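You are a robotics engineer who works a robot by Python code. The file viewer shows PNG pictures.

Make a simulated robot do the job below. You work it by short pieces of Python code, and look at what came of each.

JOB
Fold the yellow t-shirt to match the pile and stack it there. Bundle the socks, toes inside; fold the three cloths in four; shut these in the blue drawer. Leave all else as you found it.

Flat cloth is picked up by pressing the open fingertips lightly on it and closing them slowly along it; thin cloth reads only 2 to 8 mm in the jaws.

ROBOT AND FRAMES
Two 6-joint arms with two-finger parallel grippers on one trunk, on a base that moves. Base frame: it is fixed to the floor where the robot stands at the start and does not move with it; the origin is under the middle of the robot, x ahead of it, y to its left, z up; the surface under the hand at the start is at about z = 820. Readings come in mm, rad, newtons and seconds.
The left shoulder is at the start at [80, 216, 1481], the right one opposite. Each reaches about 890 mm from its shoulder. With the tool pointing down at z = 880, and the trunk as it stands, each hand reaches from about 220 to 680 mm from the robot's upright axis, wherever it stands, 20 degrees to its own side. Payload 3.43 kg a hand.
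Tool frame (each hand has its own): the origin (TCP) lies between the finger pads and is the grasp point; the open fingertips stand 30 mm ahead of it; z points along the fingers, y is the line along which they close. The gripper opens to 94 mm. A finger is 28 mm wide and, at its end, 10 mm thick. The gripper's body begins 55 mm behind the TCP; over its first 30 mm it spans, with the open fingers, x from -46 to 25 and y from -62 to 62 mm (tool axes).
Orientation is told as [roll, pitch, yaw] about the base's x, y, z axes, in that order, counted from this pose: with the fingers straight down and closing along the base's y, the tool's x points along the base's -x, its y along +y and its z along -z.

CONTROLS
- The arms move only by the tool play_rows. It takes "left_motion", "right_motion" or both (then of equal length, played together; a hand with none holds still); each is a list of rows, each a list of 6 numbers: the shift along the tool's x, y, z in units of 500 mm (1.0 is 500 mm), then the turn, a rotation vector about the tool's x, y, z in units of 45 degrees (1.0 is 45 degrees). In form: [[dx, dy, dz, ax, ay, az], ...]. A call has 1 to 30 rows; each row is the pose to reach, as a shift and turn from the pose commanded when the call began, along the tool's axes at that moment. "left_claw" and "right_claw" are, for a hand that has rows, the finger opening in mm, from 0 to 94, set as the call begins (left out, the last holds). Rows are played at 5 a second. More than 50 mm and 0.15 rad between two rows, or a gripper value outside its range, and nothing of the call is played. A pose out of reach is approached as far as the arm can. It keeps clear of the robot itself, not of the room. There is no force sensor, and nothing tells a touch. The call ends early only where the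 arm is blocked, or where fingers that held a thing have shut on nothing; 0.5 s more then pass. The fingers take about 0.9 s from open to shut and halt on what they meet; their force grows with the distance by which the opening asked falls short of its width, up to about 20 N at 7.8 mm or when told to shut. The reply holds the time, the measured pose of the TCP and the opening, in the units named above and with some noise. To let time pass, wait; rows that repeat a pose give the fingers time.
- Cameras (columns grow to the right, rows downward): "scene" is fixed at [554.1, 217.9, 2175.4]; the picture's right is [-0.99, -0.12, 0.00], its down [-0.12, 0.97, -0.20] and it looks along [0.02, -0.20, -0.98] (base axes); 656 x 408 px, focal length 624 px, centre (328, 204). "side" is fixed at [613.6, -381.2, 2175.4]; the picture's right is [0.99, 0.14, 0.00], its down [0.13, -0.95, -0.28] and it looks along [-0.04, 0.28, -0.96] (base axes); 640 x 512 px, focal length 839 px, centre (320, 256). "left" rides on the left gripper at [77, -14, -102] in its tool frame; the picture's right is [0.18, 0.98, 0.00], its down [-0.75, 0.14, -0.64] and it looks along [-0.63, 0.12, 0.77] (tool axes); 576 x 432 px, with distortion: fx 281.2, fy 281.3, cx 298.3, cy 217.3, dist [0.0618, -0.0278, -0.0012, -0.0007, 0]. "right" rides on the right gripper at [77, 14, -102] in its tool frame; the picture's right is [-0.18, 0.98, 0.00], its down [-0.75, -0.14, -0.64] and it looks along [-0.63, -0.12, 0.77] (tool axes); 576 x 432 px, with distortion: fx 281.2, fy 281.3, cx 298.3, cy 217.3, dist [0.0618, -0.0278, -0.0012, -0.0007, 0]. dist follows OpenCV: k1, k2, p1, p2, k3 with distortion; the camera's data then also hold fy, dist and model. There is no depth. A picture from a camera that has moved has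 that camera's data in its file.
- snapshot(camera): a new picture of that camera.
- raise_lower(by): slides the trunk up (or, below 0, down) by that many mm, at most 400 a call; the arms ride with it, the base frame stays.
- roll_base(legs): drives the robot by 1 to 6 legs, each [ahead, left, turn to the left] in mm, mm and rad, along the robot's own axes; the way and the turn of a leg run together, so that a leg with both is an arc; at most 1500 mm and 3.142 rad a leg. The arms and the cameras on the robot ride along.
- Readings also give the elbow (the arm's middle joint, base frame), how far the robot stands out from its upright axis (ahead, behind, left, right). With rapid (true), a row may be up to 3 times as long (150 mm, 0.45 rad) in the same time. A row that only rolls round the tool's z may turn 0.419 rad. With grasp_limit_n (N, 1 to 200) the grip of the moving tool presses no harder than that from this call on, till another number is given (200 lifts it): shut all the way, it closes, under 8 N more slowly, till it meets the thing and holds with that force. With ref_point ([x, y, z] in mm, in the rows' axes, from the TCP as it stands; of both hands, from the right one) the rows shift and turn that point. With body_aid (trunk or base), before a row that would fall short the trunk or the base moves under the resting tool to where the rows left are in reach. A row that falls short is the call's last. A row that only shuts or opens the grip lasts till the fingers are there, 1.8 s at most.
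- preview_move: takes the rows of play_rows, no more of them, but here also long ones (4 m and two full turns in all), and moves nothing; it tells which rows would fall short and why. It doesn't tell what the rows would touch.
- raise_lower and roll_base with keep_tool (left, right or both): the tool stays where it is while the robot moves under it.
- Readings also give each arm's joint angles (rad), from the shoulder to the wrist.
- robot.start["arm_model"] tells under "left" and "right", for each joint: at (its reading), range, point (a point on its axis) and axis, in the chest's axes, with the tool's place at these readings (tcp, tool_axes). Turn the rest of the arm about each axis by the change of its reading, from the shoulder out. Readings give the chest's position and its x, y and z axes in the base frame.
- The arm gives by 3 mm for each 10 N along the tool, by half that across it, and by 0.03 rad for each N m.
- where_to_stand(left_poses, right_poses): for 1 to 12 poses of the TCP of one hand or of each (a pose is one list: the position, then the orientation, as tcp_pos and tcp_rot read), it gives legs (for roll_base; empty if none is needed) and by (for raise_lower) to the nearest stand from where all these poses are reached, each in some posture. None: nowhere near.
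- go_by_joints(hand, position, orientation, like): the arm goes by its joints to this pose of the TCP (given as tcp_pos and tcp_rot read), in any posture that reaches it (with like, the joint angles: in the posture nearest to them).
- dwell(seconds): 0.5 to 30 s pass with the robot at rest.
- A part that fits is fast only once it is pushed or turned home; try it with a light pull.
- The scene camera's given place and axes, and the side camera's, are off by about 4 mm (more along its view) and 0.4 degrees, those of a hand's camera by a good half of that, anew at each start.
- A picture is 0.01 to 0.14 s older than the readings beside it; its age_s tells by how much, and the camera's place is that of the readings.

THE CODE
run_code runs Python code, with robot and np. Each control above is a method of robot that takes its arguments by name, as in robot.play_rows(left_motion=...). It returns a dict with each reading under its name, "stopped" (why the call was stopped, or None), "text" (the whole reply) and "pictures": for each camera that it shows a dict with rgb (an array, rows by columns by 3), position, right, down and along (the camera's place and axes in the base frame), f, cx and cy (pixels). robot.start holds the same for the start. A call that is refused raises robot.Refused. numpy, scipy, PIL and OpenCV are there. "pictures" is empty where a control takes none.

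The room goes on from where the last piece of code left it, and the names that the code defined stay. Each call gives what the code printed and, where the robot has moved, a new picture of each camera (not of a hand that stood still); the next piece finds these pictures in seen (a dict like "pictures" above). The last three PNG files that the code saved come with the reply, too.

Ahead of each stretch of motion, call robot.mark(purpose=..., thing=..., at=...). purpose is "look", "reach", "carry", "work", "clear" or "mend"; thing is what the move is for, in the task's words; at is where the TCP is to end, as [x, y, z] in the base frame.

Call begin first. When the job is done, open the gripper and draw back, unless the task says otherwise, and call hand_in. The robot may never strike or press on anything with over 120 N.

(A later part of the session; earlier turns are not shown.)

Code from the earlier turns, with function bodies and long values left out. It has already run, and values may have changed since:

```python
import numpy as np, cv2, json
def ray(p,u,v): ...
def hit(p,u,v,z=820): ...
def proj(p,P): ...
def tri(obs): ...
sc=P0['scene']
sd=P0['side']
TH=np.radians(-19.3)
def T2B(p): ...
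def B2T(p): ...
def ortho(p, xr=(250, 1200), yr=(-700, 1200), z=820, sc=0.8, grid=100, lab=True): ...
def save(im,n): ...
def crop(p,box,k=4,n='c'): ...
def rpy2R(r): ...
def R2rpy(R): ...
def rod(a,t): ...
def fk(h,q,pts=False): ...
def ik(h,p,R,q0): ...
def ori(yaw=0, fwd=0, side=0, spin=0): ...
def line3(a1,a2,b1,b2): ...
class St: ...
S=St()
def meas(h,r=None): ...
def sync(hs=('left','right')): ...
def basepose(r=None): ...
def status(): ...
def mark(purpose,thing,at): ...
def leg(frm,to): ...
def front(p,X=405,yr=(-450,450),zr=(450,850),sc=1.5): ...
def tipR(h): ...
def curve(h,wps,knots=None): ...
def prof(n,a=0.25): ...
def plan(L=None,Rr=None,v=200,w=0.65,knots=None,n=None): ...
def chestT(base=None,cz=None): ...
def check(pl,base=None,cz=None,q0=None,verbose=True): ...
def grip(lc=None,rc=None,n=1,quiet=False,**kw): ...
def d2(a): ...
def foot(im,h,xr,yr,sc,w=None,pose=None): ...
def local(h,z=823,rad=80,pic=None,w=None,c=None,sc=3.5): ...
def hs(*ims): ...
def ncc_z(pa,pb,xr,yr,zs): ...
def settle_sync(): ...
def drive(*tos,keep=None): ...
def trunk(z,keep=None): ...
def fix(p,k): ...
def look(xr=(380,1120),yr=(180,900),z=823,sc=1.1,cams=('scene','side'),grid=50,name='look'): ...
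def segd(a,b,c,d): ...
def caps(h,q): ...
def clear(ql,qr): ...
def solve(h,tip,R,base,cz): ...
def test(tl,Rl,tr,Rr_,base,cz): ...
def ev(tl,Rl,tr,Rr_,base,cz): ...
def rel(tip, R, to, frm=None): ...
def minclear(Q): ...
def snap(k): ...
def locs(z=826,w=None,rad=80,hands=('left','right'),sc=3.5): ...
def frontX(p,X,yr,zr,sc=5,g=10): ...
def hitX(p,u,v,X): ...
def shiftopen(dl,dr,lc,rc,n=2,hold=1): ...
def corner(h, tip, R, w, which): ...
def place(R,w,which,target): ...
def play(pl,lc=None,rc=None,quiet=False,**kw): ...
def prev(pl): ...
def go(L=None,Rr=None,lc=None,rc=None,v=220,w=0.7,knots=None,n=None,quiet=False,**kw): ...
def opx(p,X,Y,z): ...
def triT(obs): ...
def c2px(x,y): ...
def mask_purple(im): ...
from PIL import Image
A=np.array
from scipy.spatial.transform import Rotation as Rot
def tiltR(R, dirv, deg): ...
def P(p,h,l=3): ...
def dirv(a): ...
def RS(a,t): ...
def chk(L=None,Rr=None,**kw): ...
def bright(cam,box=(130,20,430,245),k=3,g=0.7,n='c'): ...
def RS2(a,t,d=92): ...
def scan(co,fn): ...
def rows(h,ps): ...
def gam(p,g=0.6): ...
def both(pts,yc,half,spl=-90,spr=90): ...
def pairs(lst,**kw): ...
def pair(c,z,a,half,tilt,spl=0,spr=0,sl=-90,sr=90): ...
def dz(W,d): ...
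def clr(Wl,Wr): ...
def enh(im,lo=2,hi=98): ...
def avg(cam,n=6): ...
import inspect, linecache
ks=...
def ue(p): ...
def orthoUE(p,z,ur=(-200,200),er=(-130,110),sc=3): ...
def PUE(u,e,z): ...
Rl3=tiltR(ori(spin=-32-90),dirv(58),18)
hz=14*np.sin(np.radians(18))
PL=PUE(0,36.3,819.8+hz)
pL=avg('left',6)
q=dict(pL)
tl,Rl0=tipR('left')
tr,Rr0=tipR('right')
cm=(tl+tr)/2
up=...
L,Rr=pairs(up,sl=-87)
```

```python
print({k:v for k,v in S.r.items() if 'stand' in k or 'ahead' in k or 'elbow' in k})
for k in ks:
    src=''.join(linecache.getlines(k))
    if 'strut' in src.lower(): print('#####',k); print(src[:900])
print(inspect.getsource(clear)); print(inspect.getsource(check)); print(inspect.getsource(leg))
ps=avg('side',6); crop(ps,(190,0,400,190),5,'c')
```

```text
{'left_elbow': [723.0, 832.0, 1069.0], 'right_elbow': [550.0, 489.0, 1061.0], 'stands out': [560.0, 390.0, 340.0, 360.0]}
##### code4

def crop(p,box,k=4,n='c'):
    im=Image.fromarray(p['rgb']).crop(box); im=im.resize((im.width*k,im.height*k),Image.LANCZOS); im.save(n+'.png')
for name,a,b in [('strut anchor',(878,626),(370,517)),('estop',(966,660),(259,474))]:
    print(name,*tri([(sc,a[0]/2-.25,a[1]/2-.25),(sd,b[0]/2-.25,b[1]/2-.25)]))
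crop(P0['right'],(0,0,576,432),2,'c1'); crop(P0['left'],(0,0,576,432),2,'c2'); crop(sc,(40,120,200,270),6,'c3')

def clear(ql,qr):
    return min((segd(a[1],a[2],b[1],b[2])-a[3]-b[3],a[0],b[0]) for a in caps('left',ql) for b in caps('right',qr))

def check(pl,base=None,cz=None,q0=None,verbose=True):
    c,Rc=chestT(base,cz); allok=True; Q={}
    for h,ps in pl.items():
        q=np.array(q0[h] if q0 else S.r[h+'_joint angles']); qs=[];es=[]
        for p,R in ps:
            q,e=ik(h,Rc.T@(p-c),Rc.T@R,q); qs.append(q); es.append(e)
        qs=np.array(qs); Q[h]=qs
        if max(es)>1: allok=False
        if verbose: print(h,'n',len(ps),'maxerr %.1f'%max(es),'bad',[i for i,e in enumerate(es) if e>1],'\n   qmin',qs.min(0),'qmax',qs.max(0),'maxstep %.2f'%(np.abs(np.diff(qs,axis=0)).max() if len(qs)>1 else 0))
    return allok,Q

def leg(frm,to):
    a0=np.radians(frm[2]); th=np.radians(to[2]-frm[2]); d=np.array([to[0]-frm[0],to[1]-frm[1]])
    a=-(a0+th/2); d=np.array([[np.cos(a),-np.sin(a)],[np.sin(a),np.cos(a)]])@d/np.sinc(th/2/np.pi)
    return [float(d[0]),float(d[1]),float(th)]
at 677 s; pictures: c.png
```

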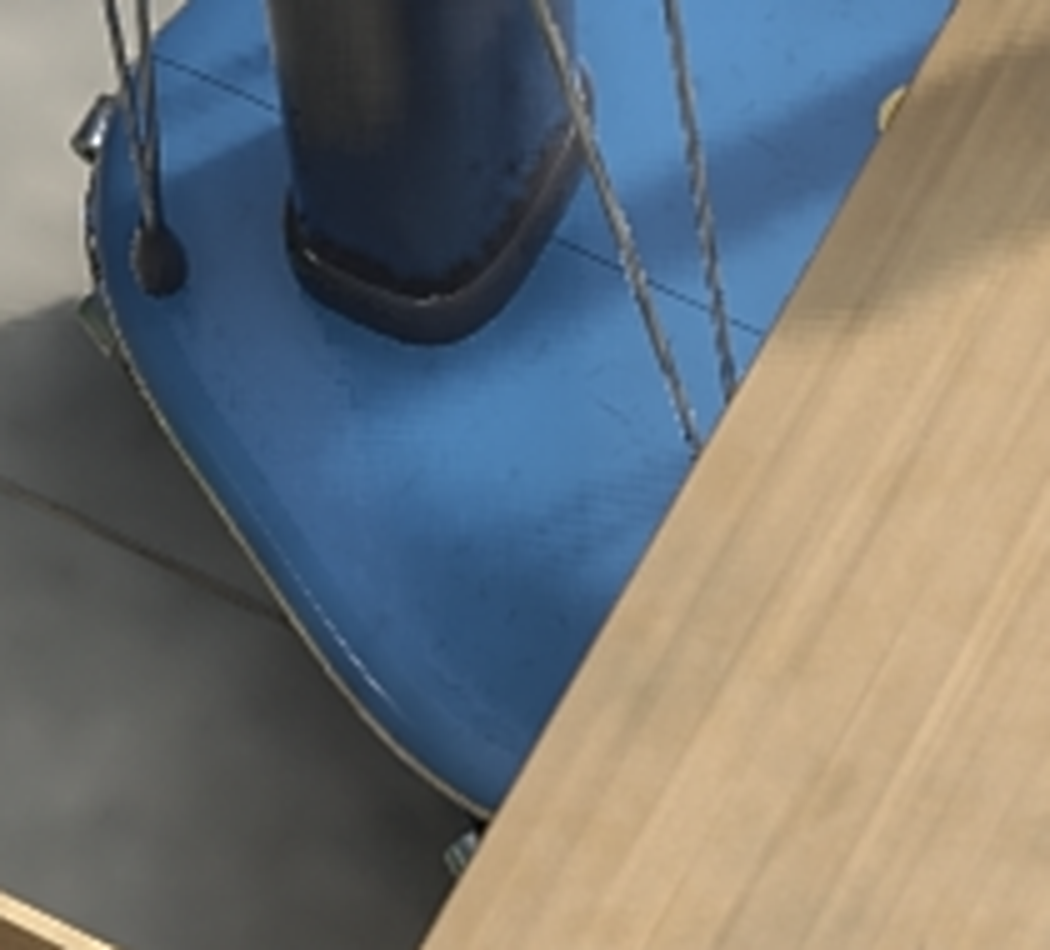

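```python
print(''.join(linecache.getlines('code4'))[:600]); print(TH, sc['rgb'].shape, sd['rgb'].shape)
save(np.array(Image.fromarray(sc['rgb']).resize((1312,816),Image.LANCZOS)),'s1'); save(np.array(Image.fromarray(sd['rgb']).resize((1280,1024),Image.LANCZOS)),'s2')
```

```text
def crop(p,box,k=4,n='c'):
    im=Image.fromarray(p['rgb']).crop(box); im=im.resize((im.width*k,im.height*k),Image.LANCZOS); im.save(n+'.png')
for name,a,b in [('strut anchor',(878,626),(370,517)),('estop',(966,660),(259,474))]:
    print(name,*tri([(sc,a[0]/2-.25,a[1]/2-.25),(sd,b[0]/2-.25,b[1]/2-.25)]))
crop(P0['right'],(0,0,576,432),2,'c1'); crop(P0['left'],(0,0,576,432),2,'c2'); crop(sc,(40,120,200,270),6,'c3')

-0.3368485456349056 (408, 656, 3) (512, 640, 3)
at 677 s; pictures: s1.png, s2.png
```

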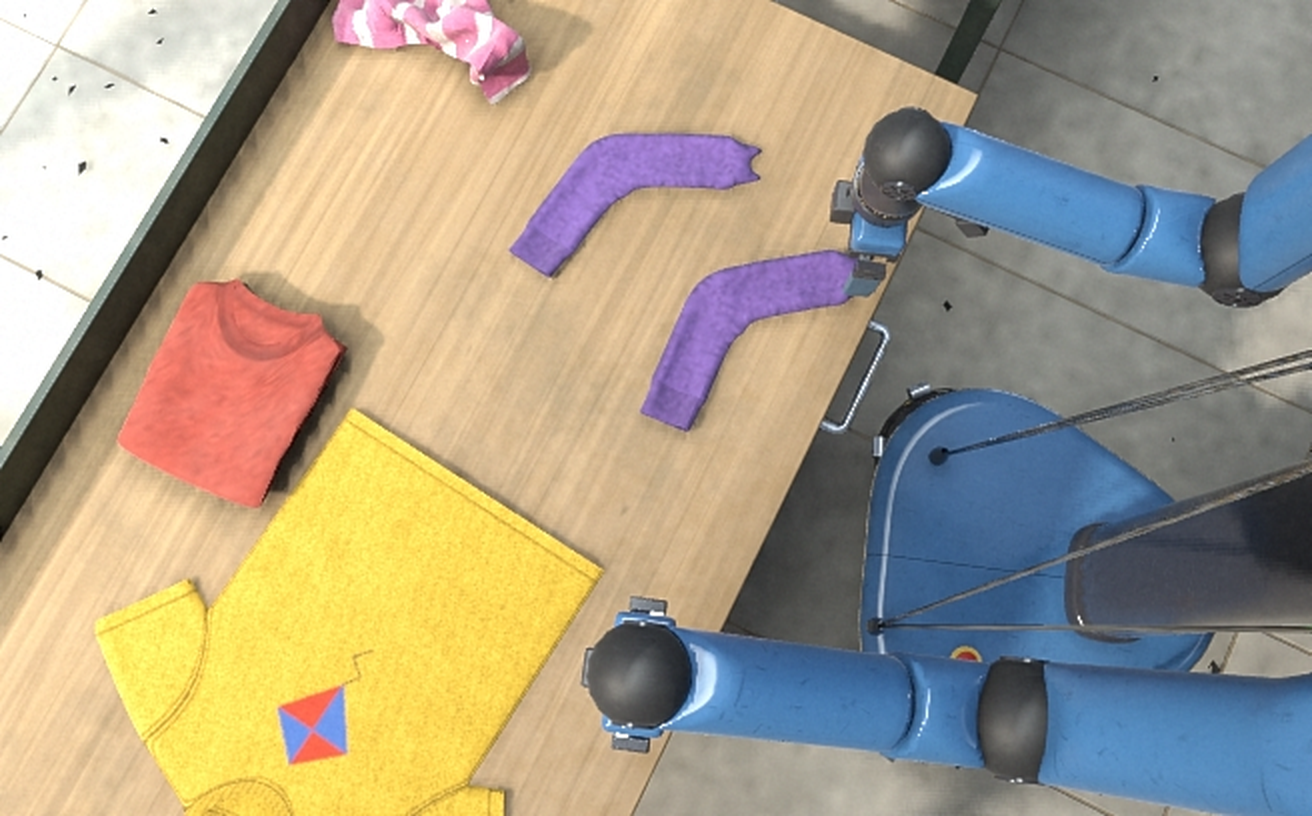

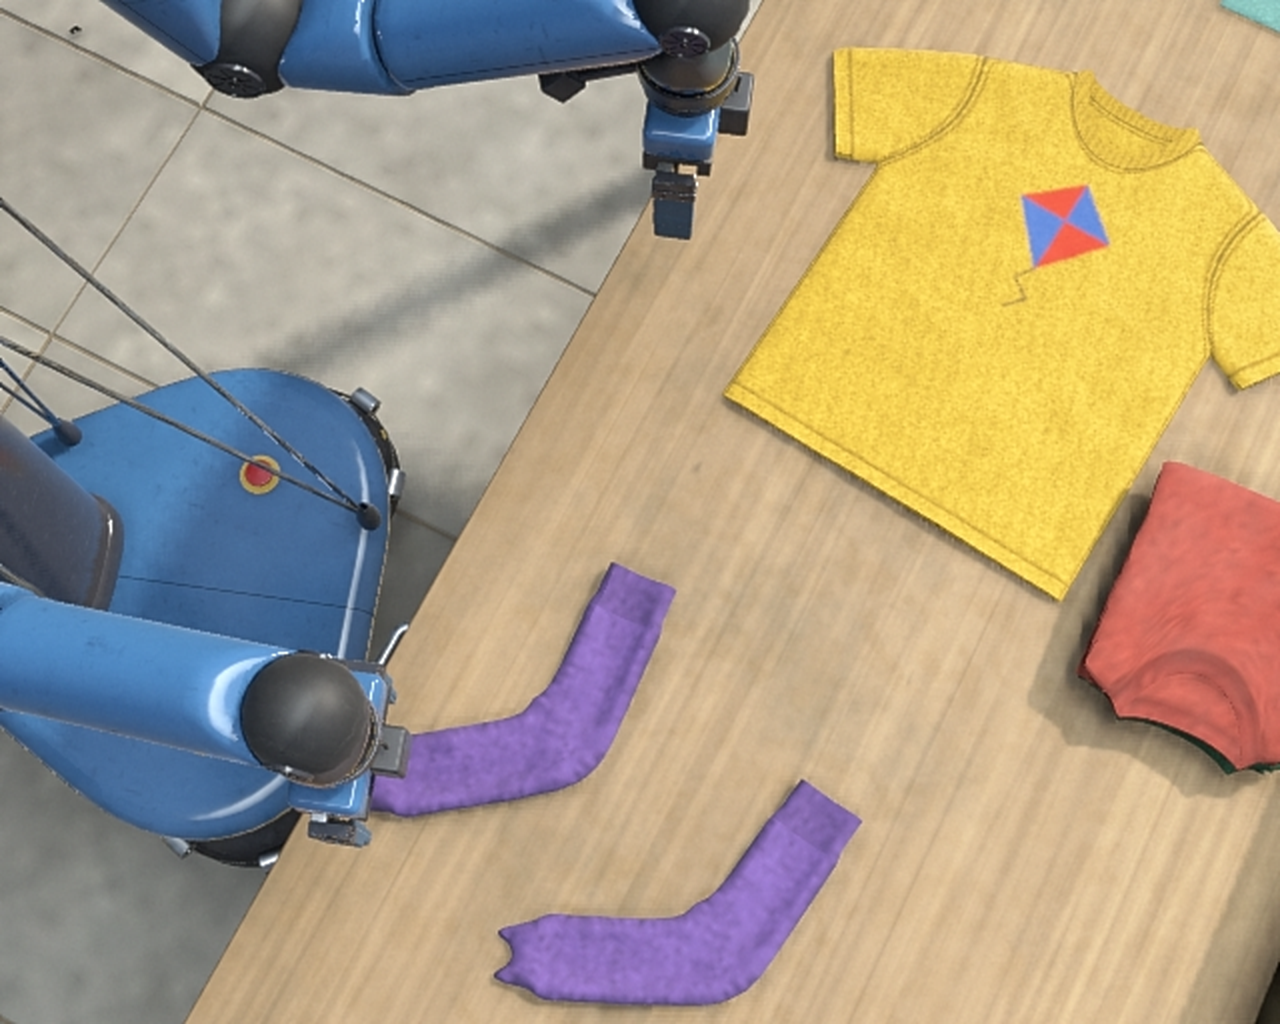

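```python
def plane(p,a,b):
    o,d1=ray(p,*a); _,d2=ray(p,*b); n=np.cross(d1,d2); n/=np.linalg.norm(n); return n,n@o
def h2(a): return (a[0]/2-.25,a[1]/2-.25)
def at_z(P1,P2,z):
    M=np.array([P1[0][:2],P2[0][:2]]); r=np.array([P1[1]-P1[0][2]*z,P2[1]-P2[0][2]*z]); return np.round(np.linalg.solve(M,r))
sA=plane(sc,h2((878,626)),h2((1312,462))); sB=plane(sc,h2((878,626)),h2((1215,630)))
dA=plane(sd,h2((370,517)),h2((0,342))); dB=plane(sd,h2((370,517)),h2((0,203)))
for nm,P1,P2 in (('A',sA,dA),('B',sB,dB),('AB',sA,dB),('BA',sB,dA)):
    print(nm,[at_z(P1,P2,z) for z in (250,650,700,780,1000)])
# right pair: scene at start + side now (moved into the robot frame)
x,y,a=S.r['robot x, y, heading']; Rz=Rot.from_euler('z',a).as_matrix()
def torob(P): n,d=P; return Rz.T@n, d-n@A([x,y,0])
def c5(a): return (190+a[0]/5-.4,a[1]/5-.4)
n1=torob(plane(ps,c5((540,0)),c5((700,450)))); n2=torob(plane(ps,c5((667,0)),c5((733,395))))
r1=plane(sc,h2((938,456)),h2((1312,355))); r2=plane(sc,h2((938,456)),h2((1312,372)))
for nm,P1,P2 in (('11',r1,n1),('12',r1,n2),('21',r2,n1),('22',r2,n2)):
    print(nm,[at_z(P1,P2,z) for z in (250,650,700,780,1000)])
```

```text
A [array([227., 120.]), array([151.,  66.]), array([141.,  59.]), array([126.,  49.]), array([85., 19.])]
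B [array([223., 120.]), array([136., 123.]), array([125., 123.]), array([108., 123.]), array([ 60., 125.])]
AB [array([224., 119.]), array([192.,  87.]), array([188.,  83.]), array([181.,  77.]), array([163.,  60.])]
BA [array([227., 120.]), array([ 18., 109.]), array([ -8., 108.]), array([-50., 106.]), array([-165.,  100.])]
11 [array([ 150., -155.]), array([  52., -152.]), array([  39., -152.]), array([  20., -151.]), array([ -34., -150.])]
12 [array([ 150., -155.]), array([  89., -137.]), array([  81., -135.]), array([  69., -131.]), array([  35., -121.])]
21 [array([ 150., -155.]), array([  45., -146.]), array([  32., -144.]), array([  11., -142.]), array([ -47., -137.])]
22 [array([ 150., -155.]), array([  84., -131.]), array([  76., -128.]), array([  63., -124.]), array([  27., -111.])]
at 677 s; pictures: none, as the robot has not moved
```

```python
def boxpts(xr,yr,zr,st=10):
    g=[np.linspace(a,b,max(2,int((b-a)/st)+1)) for a,b in (xr,yr,zr)]
    return np.stack(np.meshgrid(*g),-1).reshape(-1,3)
def handpts(h,w=10):
    cy=-14 if h=='left' else 14
    th=np.linspace(0,2*np.pi,16,endpoint=False)
    wr=np.array([[47*np.cos(t),47*np.sin(t),z] for t in th for z in range(-270,-130,15)])
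    return dict(fing=np.vstack([boxpts((-14,14),(-w/2-10,w/2+10),(0,30),7),boxpts((-16,16),(-w/2-20,w/2+20),(-55,0),8)]),
      body=np.vstack([boxpts((-46,25),(-62,62),(-85,-55)),boxpts((-62,35),(-45,45),(-150,-85))]),
      cam=np.vstack([boxpts((57,99),(cy-20,cy+20),(-125,-84)),boxpts((30,70),(cy-10,cy+10),(-130,-105))]),wrist=wr)
OBS=dict(table=((402,1138),(-365,1220),(700,820.4)),front=((126,150),(-312,243),(630,780)),wl=((140,420),(216,230),(640,770)),wr=((140,420),(-303,-289),(640,770)))
OBS['table']=((402,1138),(-365,1220),(775,820.4))
def hclear(h,W,w=10):
    tip,R=W; o=tip-30*R[:,2]; best=(1e9,)
    for nm,P in handpts(h,w).items():
        Q=o+P@R.T
        for on,b in OBS.items():
            lo=A([r[0] for r in b]); hi=A([r[1] for r in b])
            d=np.maximum(lo-Q,Q-hi); dist=np.where((d>0).any(1),np.linalg.norm(np.maximum(d,0),axis=1),d.max(1)).min()
            if dist<best[0]: best=(round(float(dist)),nm,on)
    return best
def test(x,base,cz,w=10,**kw):
    Wl,Wr=pair(*x,**kw); e,c,ql,qr=ev(*Wl,*Wr,base,cz)
    print(x,'err %.0f clr %.0f'%(e,c),np.round(ql,2),np.round(qr,2),hclear('left',Wl,w),hclear('right',Wr,w))
for cz in (1414,1330,1260):
  print('cz',cz)
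  for Yc in (60,):
    base=(-60,Yc,0)
    for x in [((340,Yc),1000,0,57,20,10,10),((350,Yc),900,0,57,20,10,10),((380,Yc),805,0,57,22,10,10),((310,Yc),735,0,57,18,8,10),((245,Yc),676,0,57,12,6,10)]:
        test(x,base,cz)
```

```text
cz 1414
((340, 60), 1000, 0, 57, 20, 10, 10) err 0 clr 57 [-0.45 -0.11  0.    2.35  0.01 -1.85 -1.14] [-0.45 -0.11  0.    2.35  0.01 -1.85 -1.14] (188, 'fing', 'table') (188, 'fing', 'table')
((350, 60), 900, 0, 57, 20, 10, 10) err 0 clr 57 [-0.44 -0.2   0.    2.09  0.01 -1.51 -1.16] [-0.44 -0.2   0.    2.09  0.01 -1.51 -1.16] (90, 'fing', 'table') (90, 'fing', 'table')
((380, 60), 805, 0, 57, 22, 10, 10) err 0 clr 57 [-0.41 -0.16  0.    1.75  0.01 -1.17 -1.2 ] [-0.41 -0.16  0.    1.75  0.01 -1.17 -1.2 ] (7, 'fing', 'table') (7, 'fing', 'table')
((310, 60), 735, 0, 57, 18, 8, 10) err 0 clr 54 [-0.52 -0.25  0.    1.62 -0.04 -1.04 -1.06] [-0.49 -0.25  0.    1.63  0.01 -1.01 -1.11] (49, 'cam', 'wl') (58, 'body', 'table')
((245, 60), 676, 0, 57, 12, 6, 10) err 0 clr 50 [-0.65 -0.27  0.    1.47 -0.05 -0.97 -0.91] [-0.59 -0.29  0.    1.47  0.04 -0.92 -1.02] (0, 'cam', 'wl') (9, 'body', 'front')
cz 1330
((340, 60), 1000, 0, 57, 20, 10, 10) err 22 clr 60 [-0.45 -0.02  0.    2.51  0.01 -2.01 -1.14] [-0.45 -0.02  0.    2.51  0.01 -2.01 -1.14] (188, 'fing', 'table') (188, 'fing', 'table')
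((350, 60), 900, 0, 57, 20, 10, 10) err 0 clr 57 [-0.44 -0.11  0.    2.29  0.01 -1.79 -1.16] [-0.44 -0.11  0.    2.29  0.01 -1.79 -1.16] (90, 'fing', 'table') (90, 'fing', 'table')
((380, 60), 805, 0, 57, 22, 10, 10) err 0 clr 57 [-0.41 -0.15  0.    2.    0.01 -1.43 -1.2 ] [-0.41 -0.15  0.    2.    0.01 -1.43 -1.2 ] (7, 'fing', 'table') (7, 'fing', 'table')
((310, 60), 735, 0, 57, 18, 8, 10) err 0 clr 54 [-0.52 -0.29  0.    1.92 -0.03 -1.3  -1.07] [-0.49 -0.3   0.    1.93  0.01 -1.27 -1.11] (49, 'cam', 'wl') (58, 'body', 'table')
((245, 60), 676, 0, 57, 12, 6, 10) err 0 clr 50 [-0.65 -0.35  0.    1.81 -0.04 -1.23 -0.92] [-0.59 -0.37  0.    1.82  0.03 -1.17 -1.01] (0, 'cam', 'wl') (9, 'body', 'front')
cz 1260
((340, 60), 1000, 0, 57, 20, 10, 10) err 62 clr 49 [-0.45  0.05  0.    2.57  0.01 -2.01 -1.14] [-0.45  0.05  0.    2.57  0.01 -2.01 -1.14] (188, 'fing', 'table') (188, 'fing', 'table')
((350, 60), 900, 0, 57, 20, 10, 10) err 6 clr 58 [-0.44 -0.    0.    2.43  0.02 -2.01 -1.15] [-0.44 -0.    0.    2.43  0.02 -2.01 -1.15] (90, 'fing', 'table') (90, 'fing', 'table')
((380, 60), 805, 0, 57, 22, 10, 10) err 0 clr 57 [-0.41 -0.09  0.    2.18  0.01 -1.66 -1.19] [-0.41 -0.09  0.    2.18  0.01 -1.66 -1.19] (7, 'fing', 'table') (7, 'fing', 'table')
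((310, 60), 735, 0, 57, 18, 8, 10) err 0 clr 54 [-0.52 -0.28  0.    2.13 -0.03 -1.52 -1.07] [-0.49 -0.29  0.    2.14  0.01 -1.5  -1.1 ] (49, 'cam', 'wl') (58, 'body', 'table')
((245, 60), 676, 0, 57, 12, 6, 10) err 0 clr 50 [-0.65 -0.37  0.    2.05 -0.04 -1.44 -0.93] [-0.59 -0.4   0.    2.06  0.03 -1.39 -1.  ] (0, 'cam', 'wl') (9, 'body', 'front')
at 677 s; pictures: none, as the robot has not moved
```

```python
p=snap('left'); pm,Rm=meas('left')
def toolray(u,v):
    o,d=ray(p,u,v); return Rm.T@(B2T(o)-pm),Rm.T@B2T(d)
for nm,u,v in (('barL',113,247),('barR',490,291),('barL2',55,325),('barR2',537,368),('blueL',0,412),('blueL1',75,338),('blueR',530,377),('blueR2',575,420)):
    o,d=toolray(u,v); print(nm,[np.round(o+d*(x-o[0])/d[0]) for x in (15,20,25)])
```

```text
barL [array([ 15., -50., -51.]), array([ 20., -47., -55.]), array([ 25., -44., -59.])]
barR [array([ 15.,  56., -50.]), array([ 20.,  50., -54.]), array([ 25.,  45., -59.])]
barL2 [array([ 15., -51., -72.]), array([ 20., -48., -75.]), array([ 25., -45., -77.])]
barR2 [array([ 15.,  56., -72.]), array([ 20.,  50., -74.]), array([ 25.,  44., -77.])]
blueL [array([ 15., -50., -87.]), array([ 20., -47., -88.]), array([ 25., -44., -89.])]
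blueL1 [array([ 15., -46., -74.]), array([ 20., -43., -77.]), array([ 25., -41., -79.])]
blueR [array([ 15.,  52., -74.]), array([ 20.,  47., -76.]), array([ 25.,  41., -79.])]
blueR2 [array([ 15.,  58., -82.]), array([ 20.,  52., -84.]), array([ 25.,  46., -86.])]
at 677 s; pictures: none, as the robot has not moved
```

```python
def handpts(h,w=10):
    cy=-14 if h=='left' else 14
    th=np.linspace(0,2*np.pi,16,endpoint=False); yb=max(49,w/2+15)
    wr=np.array([[47*np.cos(t),47*np.sin(t),z] for t in th for z in range(-270,-130,15)])
    return dict(fing=np.vstack([boxpts((-14,14),(-w/2-10,w/2+10),(0,30),7),boxpts((-16,16),(-w/2-18,w/2+18),(-55,0),8)]),
      body=np.vstack([boxpts((-46,25),(-yb,yb),(-85,-55)),boxpts((-62,35),(-48,48),(-150,-85))]),
      cam=np.vstack([boxpts((57,99),(cy-20,cy+20),(-125,-84)),boxpts((30,70),(cy-10,cy+10),(-130,-105))]),wrist=wr)
up=[((cm[0],cm[1]),862,-35.5,57.5,3,17,10),((660,932),930,-30,57.3,12,13,10),((668,897),985,-16,57,20,11,10),((660,812),1000,0,57,22,10,10)]
L,Rr=pairs(up,sl=-87)
assert chk(L,Rr,v=130) and prev(plan(L,Rr,v=130))
mark('work','turquoise cloth',Rr[-1][0])
go(L,Rr,lc=0,rc=0,v=130,grasp_limit_n=200)
bright('left',box=(150,0,400,260),k=3,g=0.8,n='c1'); bright('right',box=(230,0,480,260),k=3,g=0.8,n='c2')
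```

```text
left n 14 maxerr 0.0 bad [] 
   qmin [-0.36 -0.04  0.    1.44  0.03 -1.94 -2.17] qmax [ 0.1   0.2   0.    2.26  0.33 -1.8  -1.18] maxstep 0.13
right n 14 maxerr 0.0 bad [] 
   qmin [-0.81 -0.01  0.    1.55 -0.2  -1.81 -1.17] qmax [-0.44  0.15  0.    2.23  0.02 -1.52 -0.19] maxstep 0.12
True (13, (np.float64(54.7296023394309), 'body', 'body'))
t 680.2 stopped None base [215.4 799.2  -0.1] chest z 1414.5
  left tip [ 660.33  868.43 1000.3 ] err [ 0.38 -0.5   0.31] roterr [-0.03  0.05 -0.28] w 3.2 q [-0.36 -0.03  0.    2.26  0.04 -1.8  -1.18]
  right tip [659.52 754.01 999.66] err [-0.42 -0.86 -0.29] roterr [-0.17  0.18 -0.25] w 2.0 q [-0.44 -0.01  0.    2.23 -0.   -1.8  -1.17]
at 681 s; pictures: scene, right, left, side, c1.png, c2.png
```

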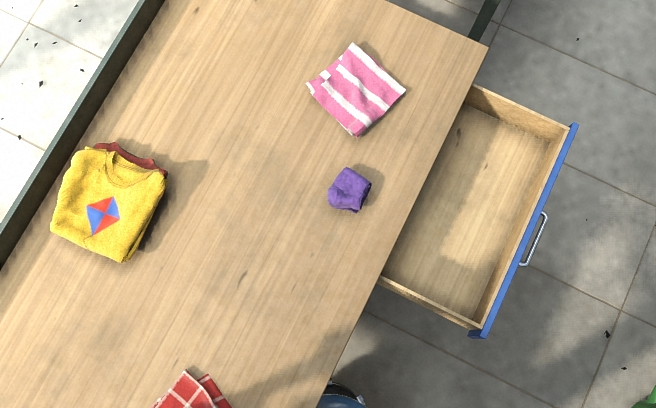

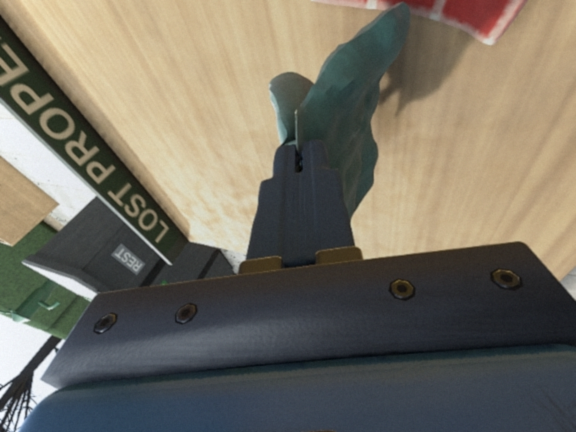

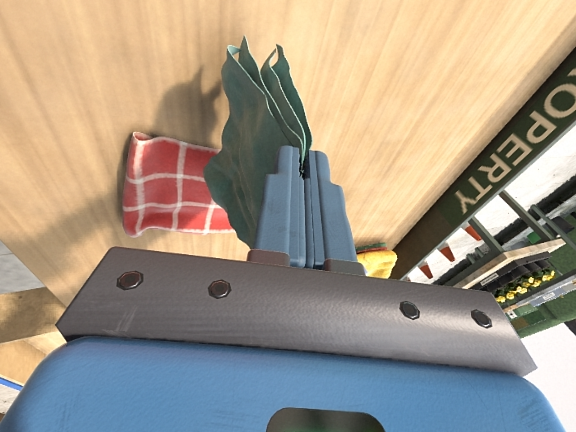

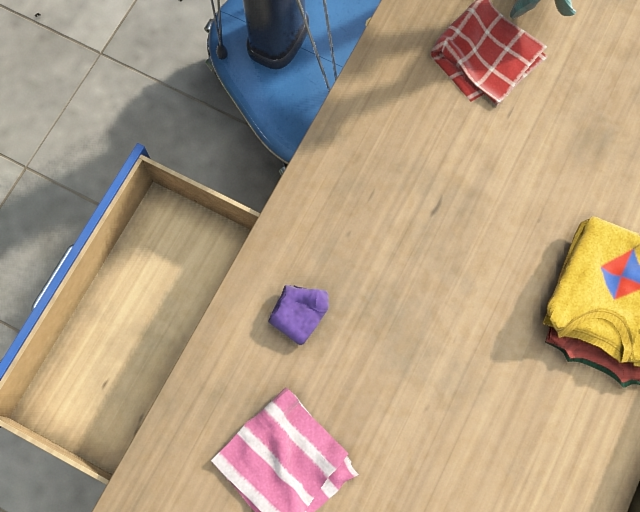

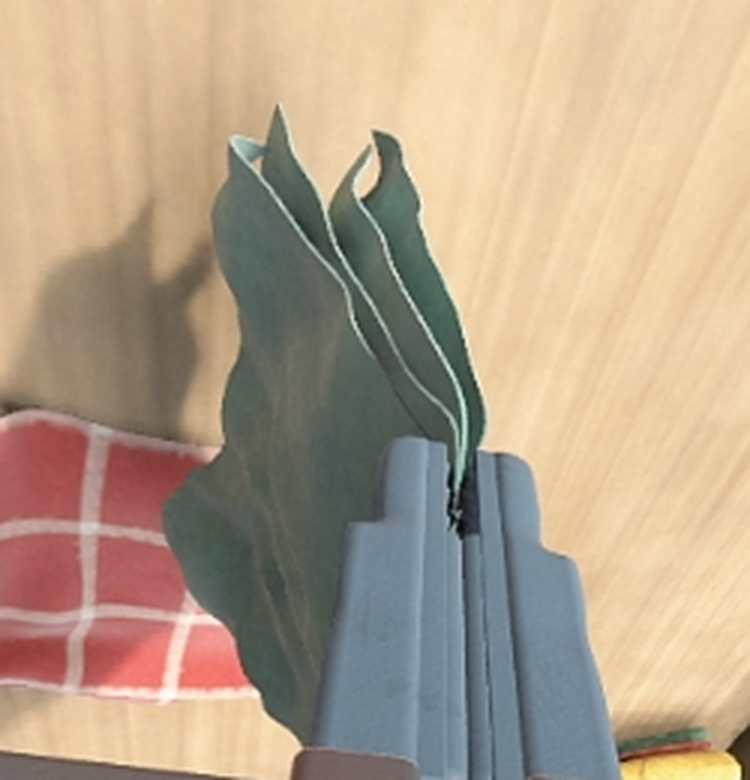

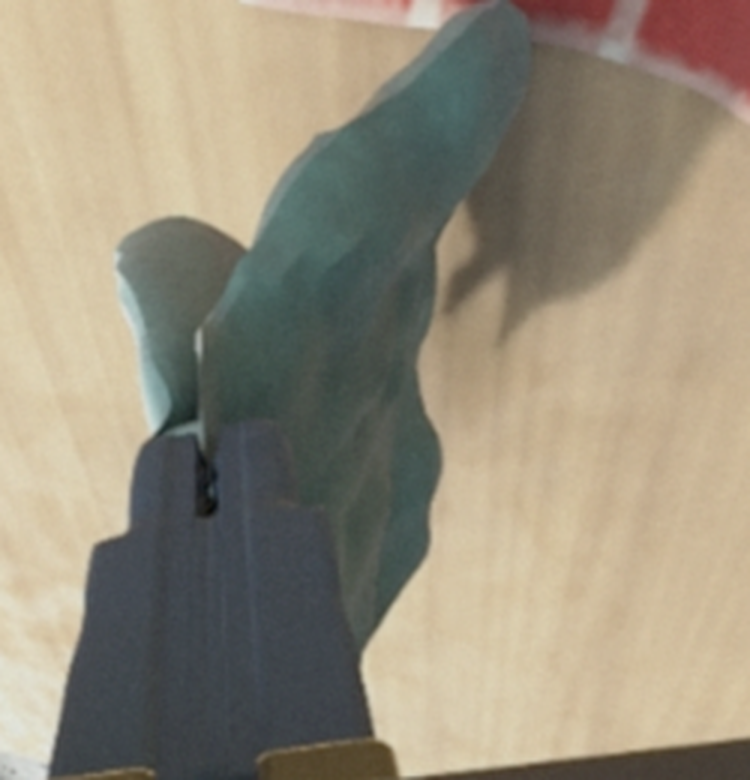

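```python
ps=avg('side',8); crop(ps,(480,0,600,60),9,'c3')
pR=avg('right',8); pL=avg('left',6)
q=dict(pR); q['rgb']=np.clip((pR['rgb']/255)**0.6*255,0,255).astype(np.uint8); crop(q,(240,0,430,240),4,'c2')
print(triT([(pR,400,4),(ps,514,16)]),triT([(pR,285,73),(ps,568,15)]),triT([(pR,271,83),(ps,576,12)]))
print(triT([(pL,204,172),(pR,400,4)]),triT([(pL,204,172),(ps,514,16)]))
```

```text
(array([632.32, 727.77, 863.95]), array([3.8, 3.8])) (array([719.27, 764.46, 875.56]), array([2.3, 2.3])) (array([729.31, 768.1 , 886.21]), array([2.8, 2.8]))
(array([630.25, 730.03, 850.12]), array([0.1, 0.1])) (array([632.41, 735.23, 855.4 ]), array([2.9, 2.9]))
at 682 s; pictures: c3.png, c2.png
```

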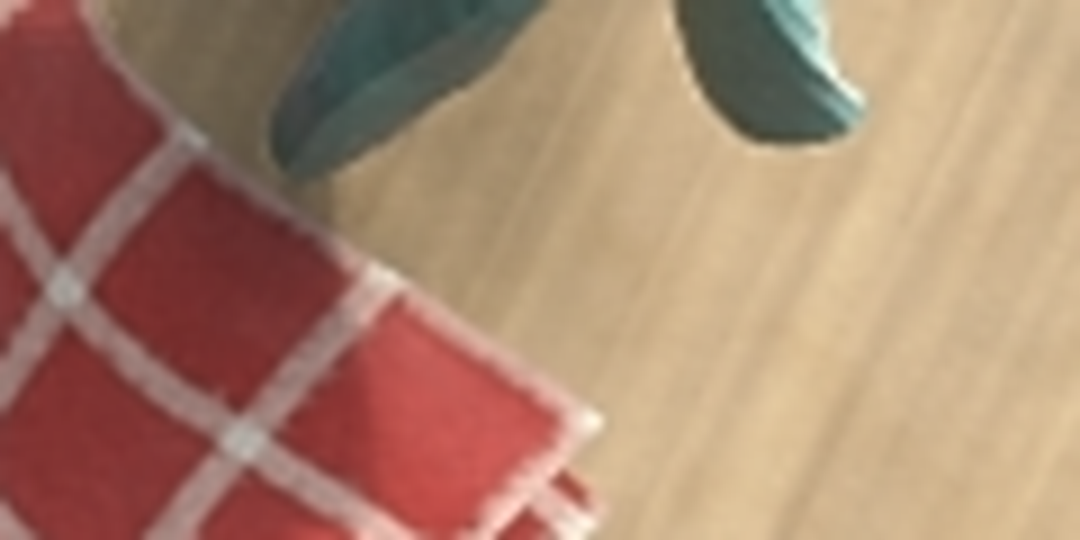

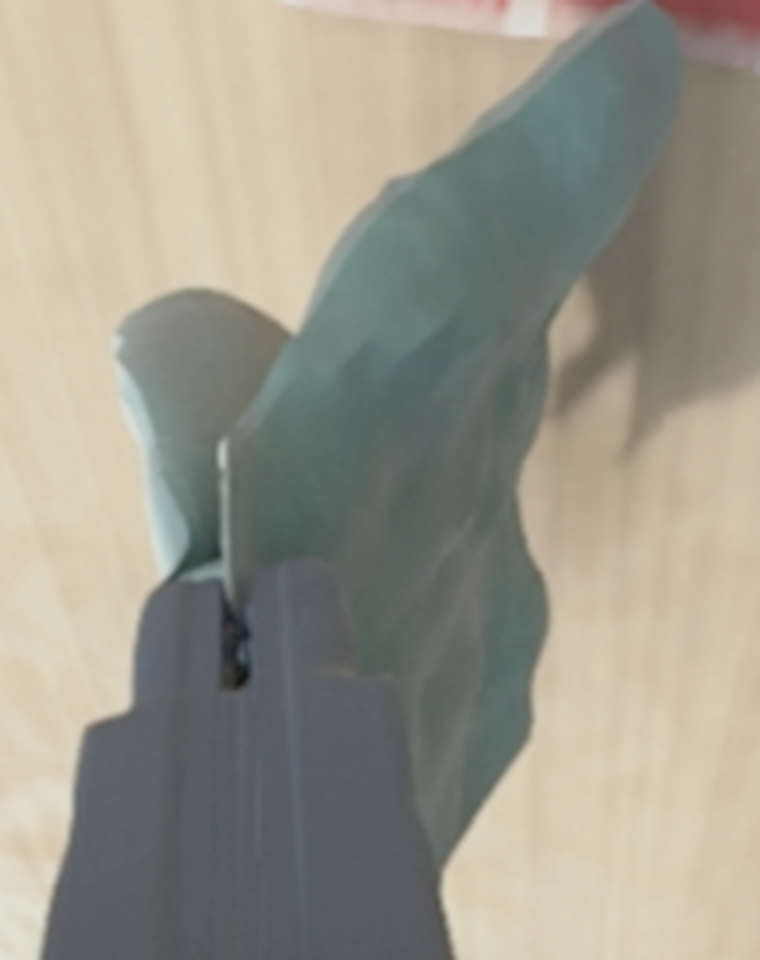

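```python
L,Rr=pairs([((650,806),1024,0,57,30,10,10)],sl=-87)
assert chk(L,Rr,v=90)
mark('carry','turquoise cloth',[375,42,1050])
go(L,Rr,v=90,quiet=True)
drive((-60,520,0),(-60,35,0))
ps=avg('side',4); pc=avg('scene',4)
bright('left',box=(150,0,400,260),k=3,g=0.8,n='c1'); bright('right',box=(230,0,480,260),k=3,g=0.8,n='c2')
```

```text
left n 2 maxerr 0.0 bad [] 
   qmin [-0.43 -0.11  0.    2.32 -0.05 -1.76 -1.17] qmax [-0.39 -0.08  0.    2.38 -0.01 -1.72 -1.15] maxstep 0.05
right n 2 maxerr 0.0 bad [] 
   qmin [-0.48 -0.1   0.    2.3  -0.07 -1.76 -1.17] qmax [-0.46 -0.05  0.    2.36 -0.04 -1.72 -1.17] maxstep 0.06
True (1, (np.float64(54.72960233943019), 'body', 'body'))
t 689.1 stopped None base [-63.5  35.9   0. ] chest z 1414.5
  left tip [ 374.31   95.32 1024.47] err [ 0.13 -1.06  0.01] roterr [ 0.06  0.01 -0.  ] w 3.2 q [-0.44 -0.11  0.    2.37 -0.06 -1.71 -1.15]
  right tip [ 374.12  -18.27 1023.95] err [ 0.13 -1.06 -0.12] roterr [ 0.06  0.01 -0.  ] w 2.0 q [-0.47 -0.09  0.    2.36 -0.07 -1.72 -1.18]
at 689 s; pictures: scene, right, left, side, c1.png, c2.png
```

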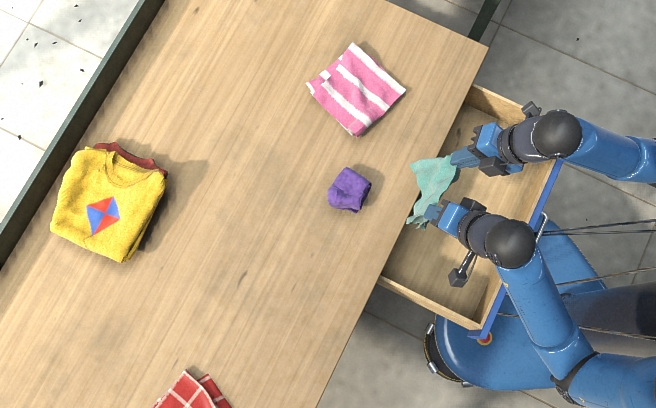

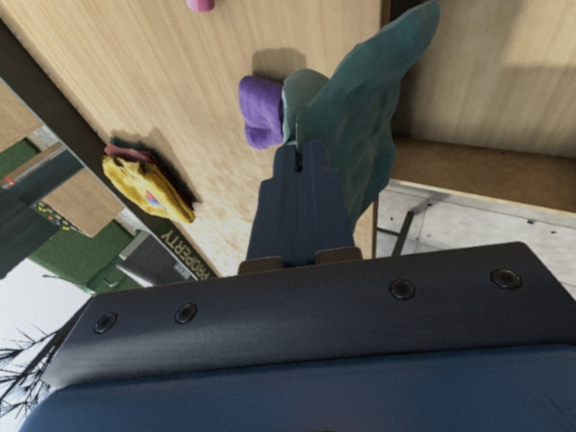

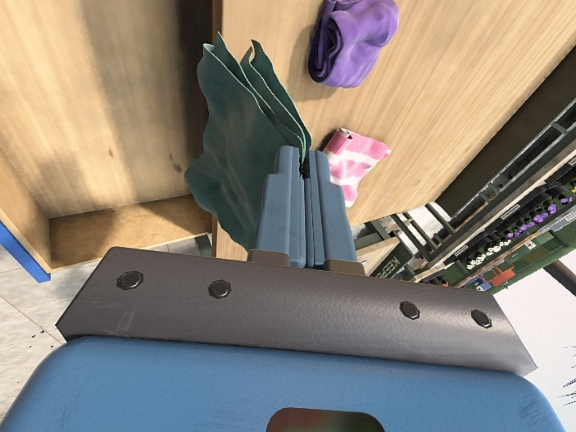

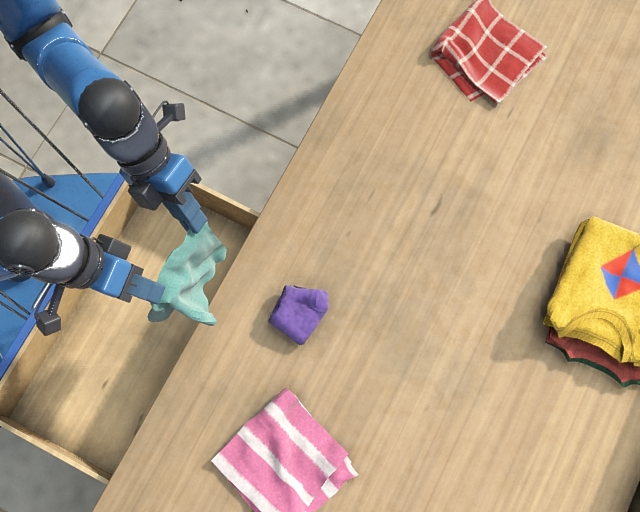

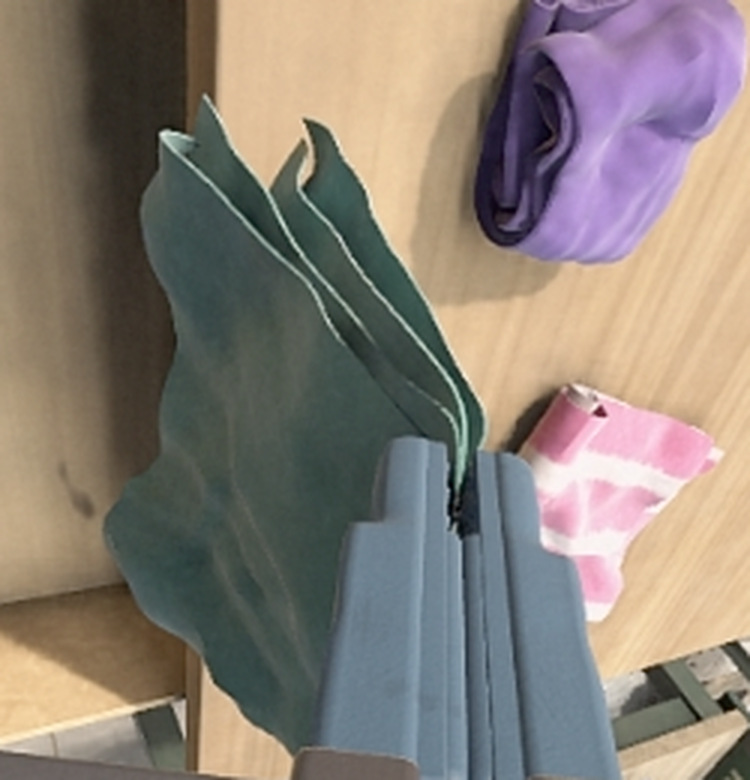

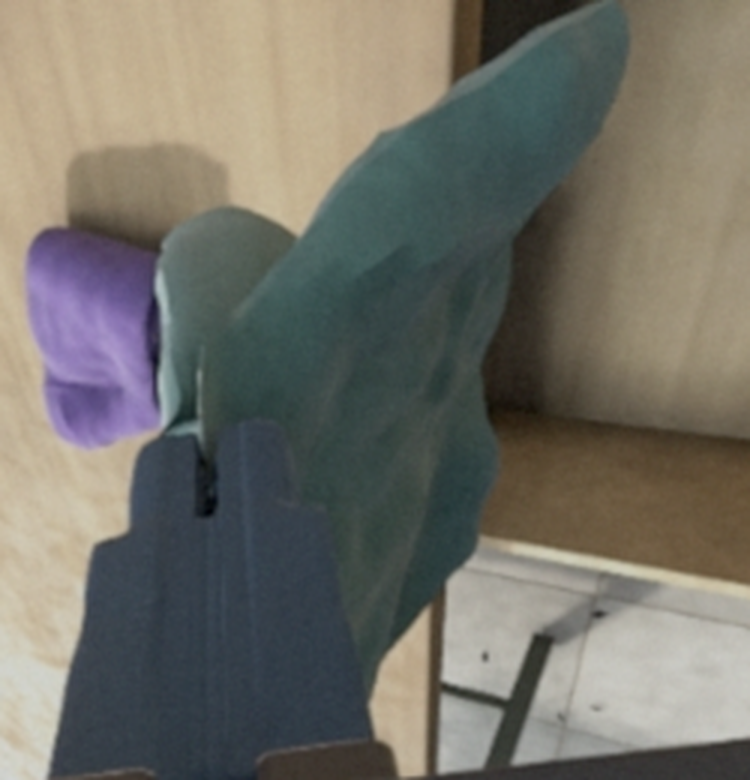

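```python
pR=avg('right',6); pL=avg('left',6); ps=avg('side',6); pc=avg('scene',6)
print('near fold corner',triT([(pL,186,176),(pR,434,3)]),triT([(pL,186,176),(pR,434,3),(ps,152,321)]))
print('far fold corner',triT([(pR,298,70),(ps,212,324)]))
print('open corners',triT([(pL,204,44),(pc,424,226)]),triT([(pL,252,40),(ps,226,257)]),triT([(pL,252,40),(pc,409,222)]))
for nm,p,pts in (('L edge',pL,[(222,10),(221,30),(217,240)]),('R edge',pR,[(381,10),(376,230),(374,255)])):
    print(nm,[np.round(B2T(hit(p,u,v,820.4))) for u,v in pts])
print('L under',[np.round(B2T(hit(pL,u,v,z))) for u,v in [(212,10)] for z in (800,790,780,770)])
print('R wall top',[np.round(B2T(hit(pR,u,v,770))) for u,v in [(392,180),(570,205)]],'floor',[np.round(B2T(hit(pR,u,v,662))) for u,v in [(400,137),(570,157)]])
print('L floor',[np.round(B2T(hit(pL,u,v,662))) for u,v in [(49,217),(190,194)]],'front top',[np.round(B2T(hit(pL,u,v,780))) for u,v in [(0,222),(49,272),(40,282),(0,247)]])
print('meas',meas('left')[0],meas('right')[0])
crop(ps,(0,90,300,500),3,'c3'); crop(pc,(360,70,600,350),4,'c4')
```

```text
near fold corner (array([344.91, -41.4 , 874.99]), array([1.8, 1.8])) (array([345.14, -41.35, 874.75]), array([1.6, 2. , 0.4]))
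far fold corner (array([438.83,  -7.03, 903.07]), array([1.5, 1.5]))
open corners (array([361.85,  99.94, 896.75]), array([1.8, 1.8])) (array([402.04, 102.2 , 887.17]), array([0.7, 0.7])) (array([393.46, 108.34, 906.2 ]), array([1.8, 1.8]))
L edge [array([401.,  99., 820.]), array([401.,  83., 820.]), array([ 403., -269.,  820.])]
R edge [array([395., -22., 820.]), array([388., 303., 820.]), array([390., 388., 820.])]
L under [array([399.,  91., 800.]), array([402.,  88., 790.]), array([405.,  85., 780.]), array([408.,  82., 770.])]
R wall top [array([381., 226., 770.]), array([165., 210., 770.])] floor [array([399., 222., 662.]), array([160., 220., 662.])]
L floor [array([ 154., -301.,  662.]), array([ 394., -304.,  662.])] front top [array([ 146., -166.,  780.]), array([ 151., -298.,  780.]), array([ 133., -319.,  780.]), array([ 128., -213.,  780.])]
meas [ 359.4   100.43 1050.  ] [ 359.51  -23.6  1049.6 ]
at 689 s; pictures: c3.png, c4.png
```

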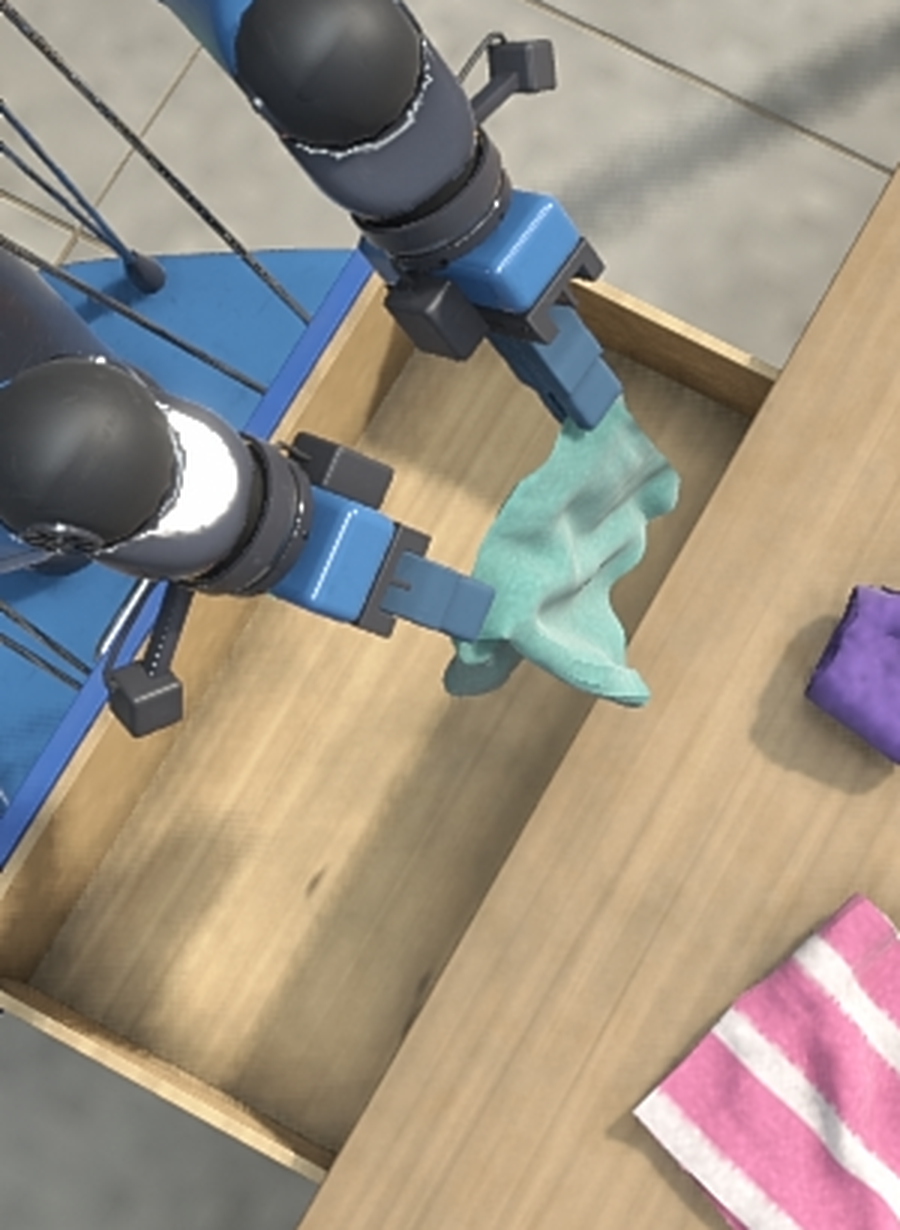

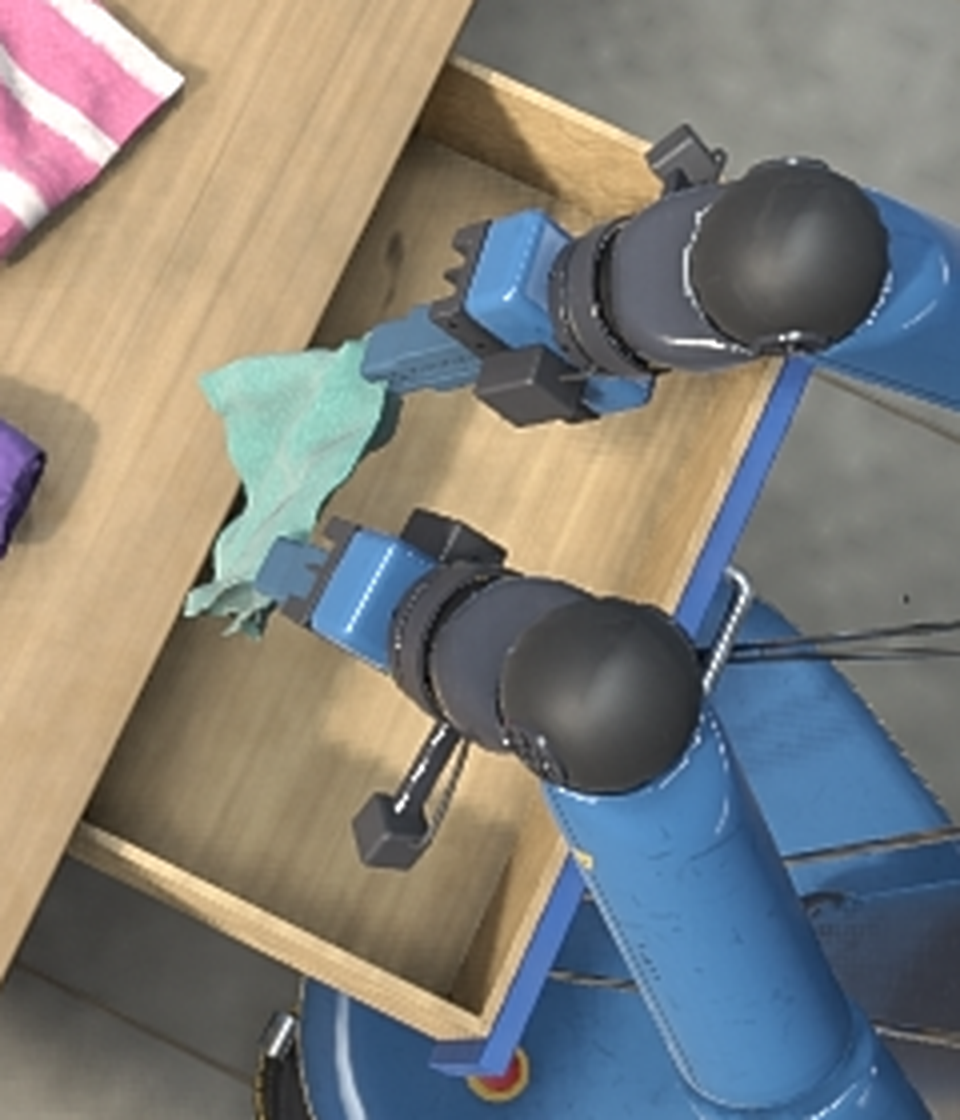

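```python
OBS=dict(table=((400,1138),(-365,1220),(785,820.4)),front=((126,147),(-312,243),(630,781)),fin=((146,158),(-300,228),(640,771)),wl=((140,420),(214,230),(640,771)),wr=((140,420),(-305,-289),(640,771)))
def pathclear(pl,w=6):
    out={}
    for h,ps_ in pl.items():
        cs=[(hclear(h,(p+30*R[:,2],R),w),i) for i,(p,R) in enumerate(ps_)]; out[h]=sorted(cs)[:3]
    return out
Yc=30
dn1=[((330,Yc+5),952,0,57,28,10,10),((340,Yc),878,0,57,30,10,10),((383,Yc),826,0,57,32,10,10)]
dn2=[((358,Yc),811,0,57,30,10,10),((300,Yc),795,0,57,25,9,10),((258,Yc),755,0,57,19,8,10),((241,Yc),708,0,57,14,7,10),((238,Yc),677,0,57,12,6,10)]
L,Rr=pairs(dn1+dn2,sl=-87)
chk(L,Rr,v=120); pl=plan(L,Rr,v=120); print(prev(pl)); print(pathclear(pl))
```

```text
left n 27 maxerr 0.0 bad [] 
   qmin [-0.68 -0.37  0.    1.47 -0.12 -1.7  -1.14] qmax [-0.45 -0.12  0.    2.37 -0.06 -0.97 -0.82] maxstep 0.09
right n 27 maxerr 0.0 bad [] 
   qmin [-0.59 -0.4   0.    1.49 -0.09 -1.71 -1.18] qmax [-0.43 -0.11  0.    2.36  0.04 -0.91 -0.99] maxstep 0.09
True (26, (np.float64(47.69828496105565), 'body', 'body'))
True
{'left': [((9, 'body', 'fin'), 25), ((9, 'body', 'fin'), 26), ((11, 'body', 'fin'), 24)], 'right': [((10, 'body', 'fin'), 25), ((10, 'body', 'fin'), 26), ((11, 'fing', 'table'), 13)]}
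at 689 s; pictures: scene, side
```

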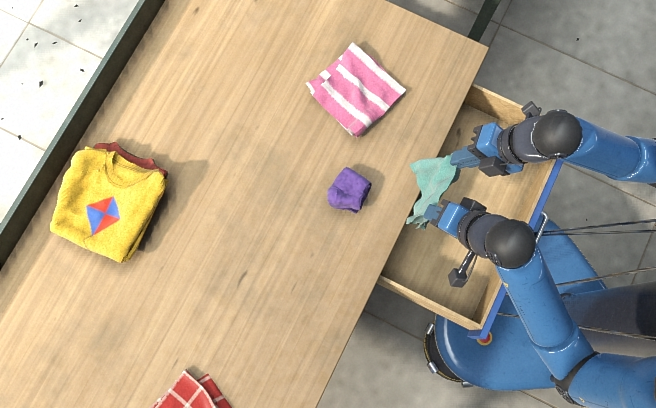

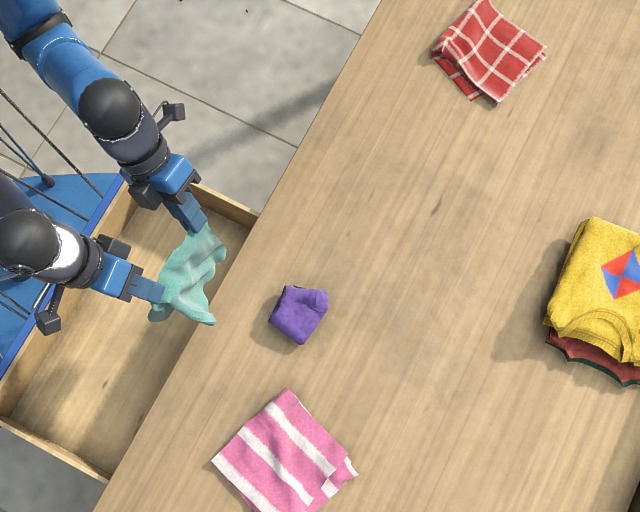

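```python
L,Rr=pairs(dn1+dn2[:2],sl=-87)
mark('carry','turquoise cloth',[236,Yc,706])
go(L,Rr,v=120)
bright('left',box=(150,0,500,280),k=3,g=0.6,n='c1'); bright('right',box=(130,0,480,280),k=3,g=0.55,n='c2')
```

```text
t 693.6 stopped None base [-63.4  35.9   0. ] chest z 1414.5
  left tip [299.98  86.61 794.98] err [-0.05 -0.25 -0.05] roterr [-0.26 -0.06 -0.07] w 3.2 q [-0.59 -0.36  0.    1.87 -0.12 -1.06 -0.93]
  right tip [300.69 -27.25 795.21] err [ 0.68 -0.16  0.22] roterr [-0.17 -0.   -0.07] w 2.0 q [-0.56 -0.37  0.    1.87 -0.09 -1.04 -1.03]
at 694 s; pictures: scene, right, left, side, c1.png, c2.png
```

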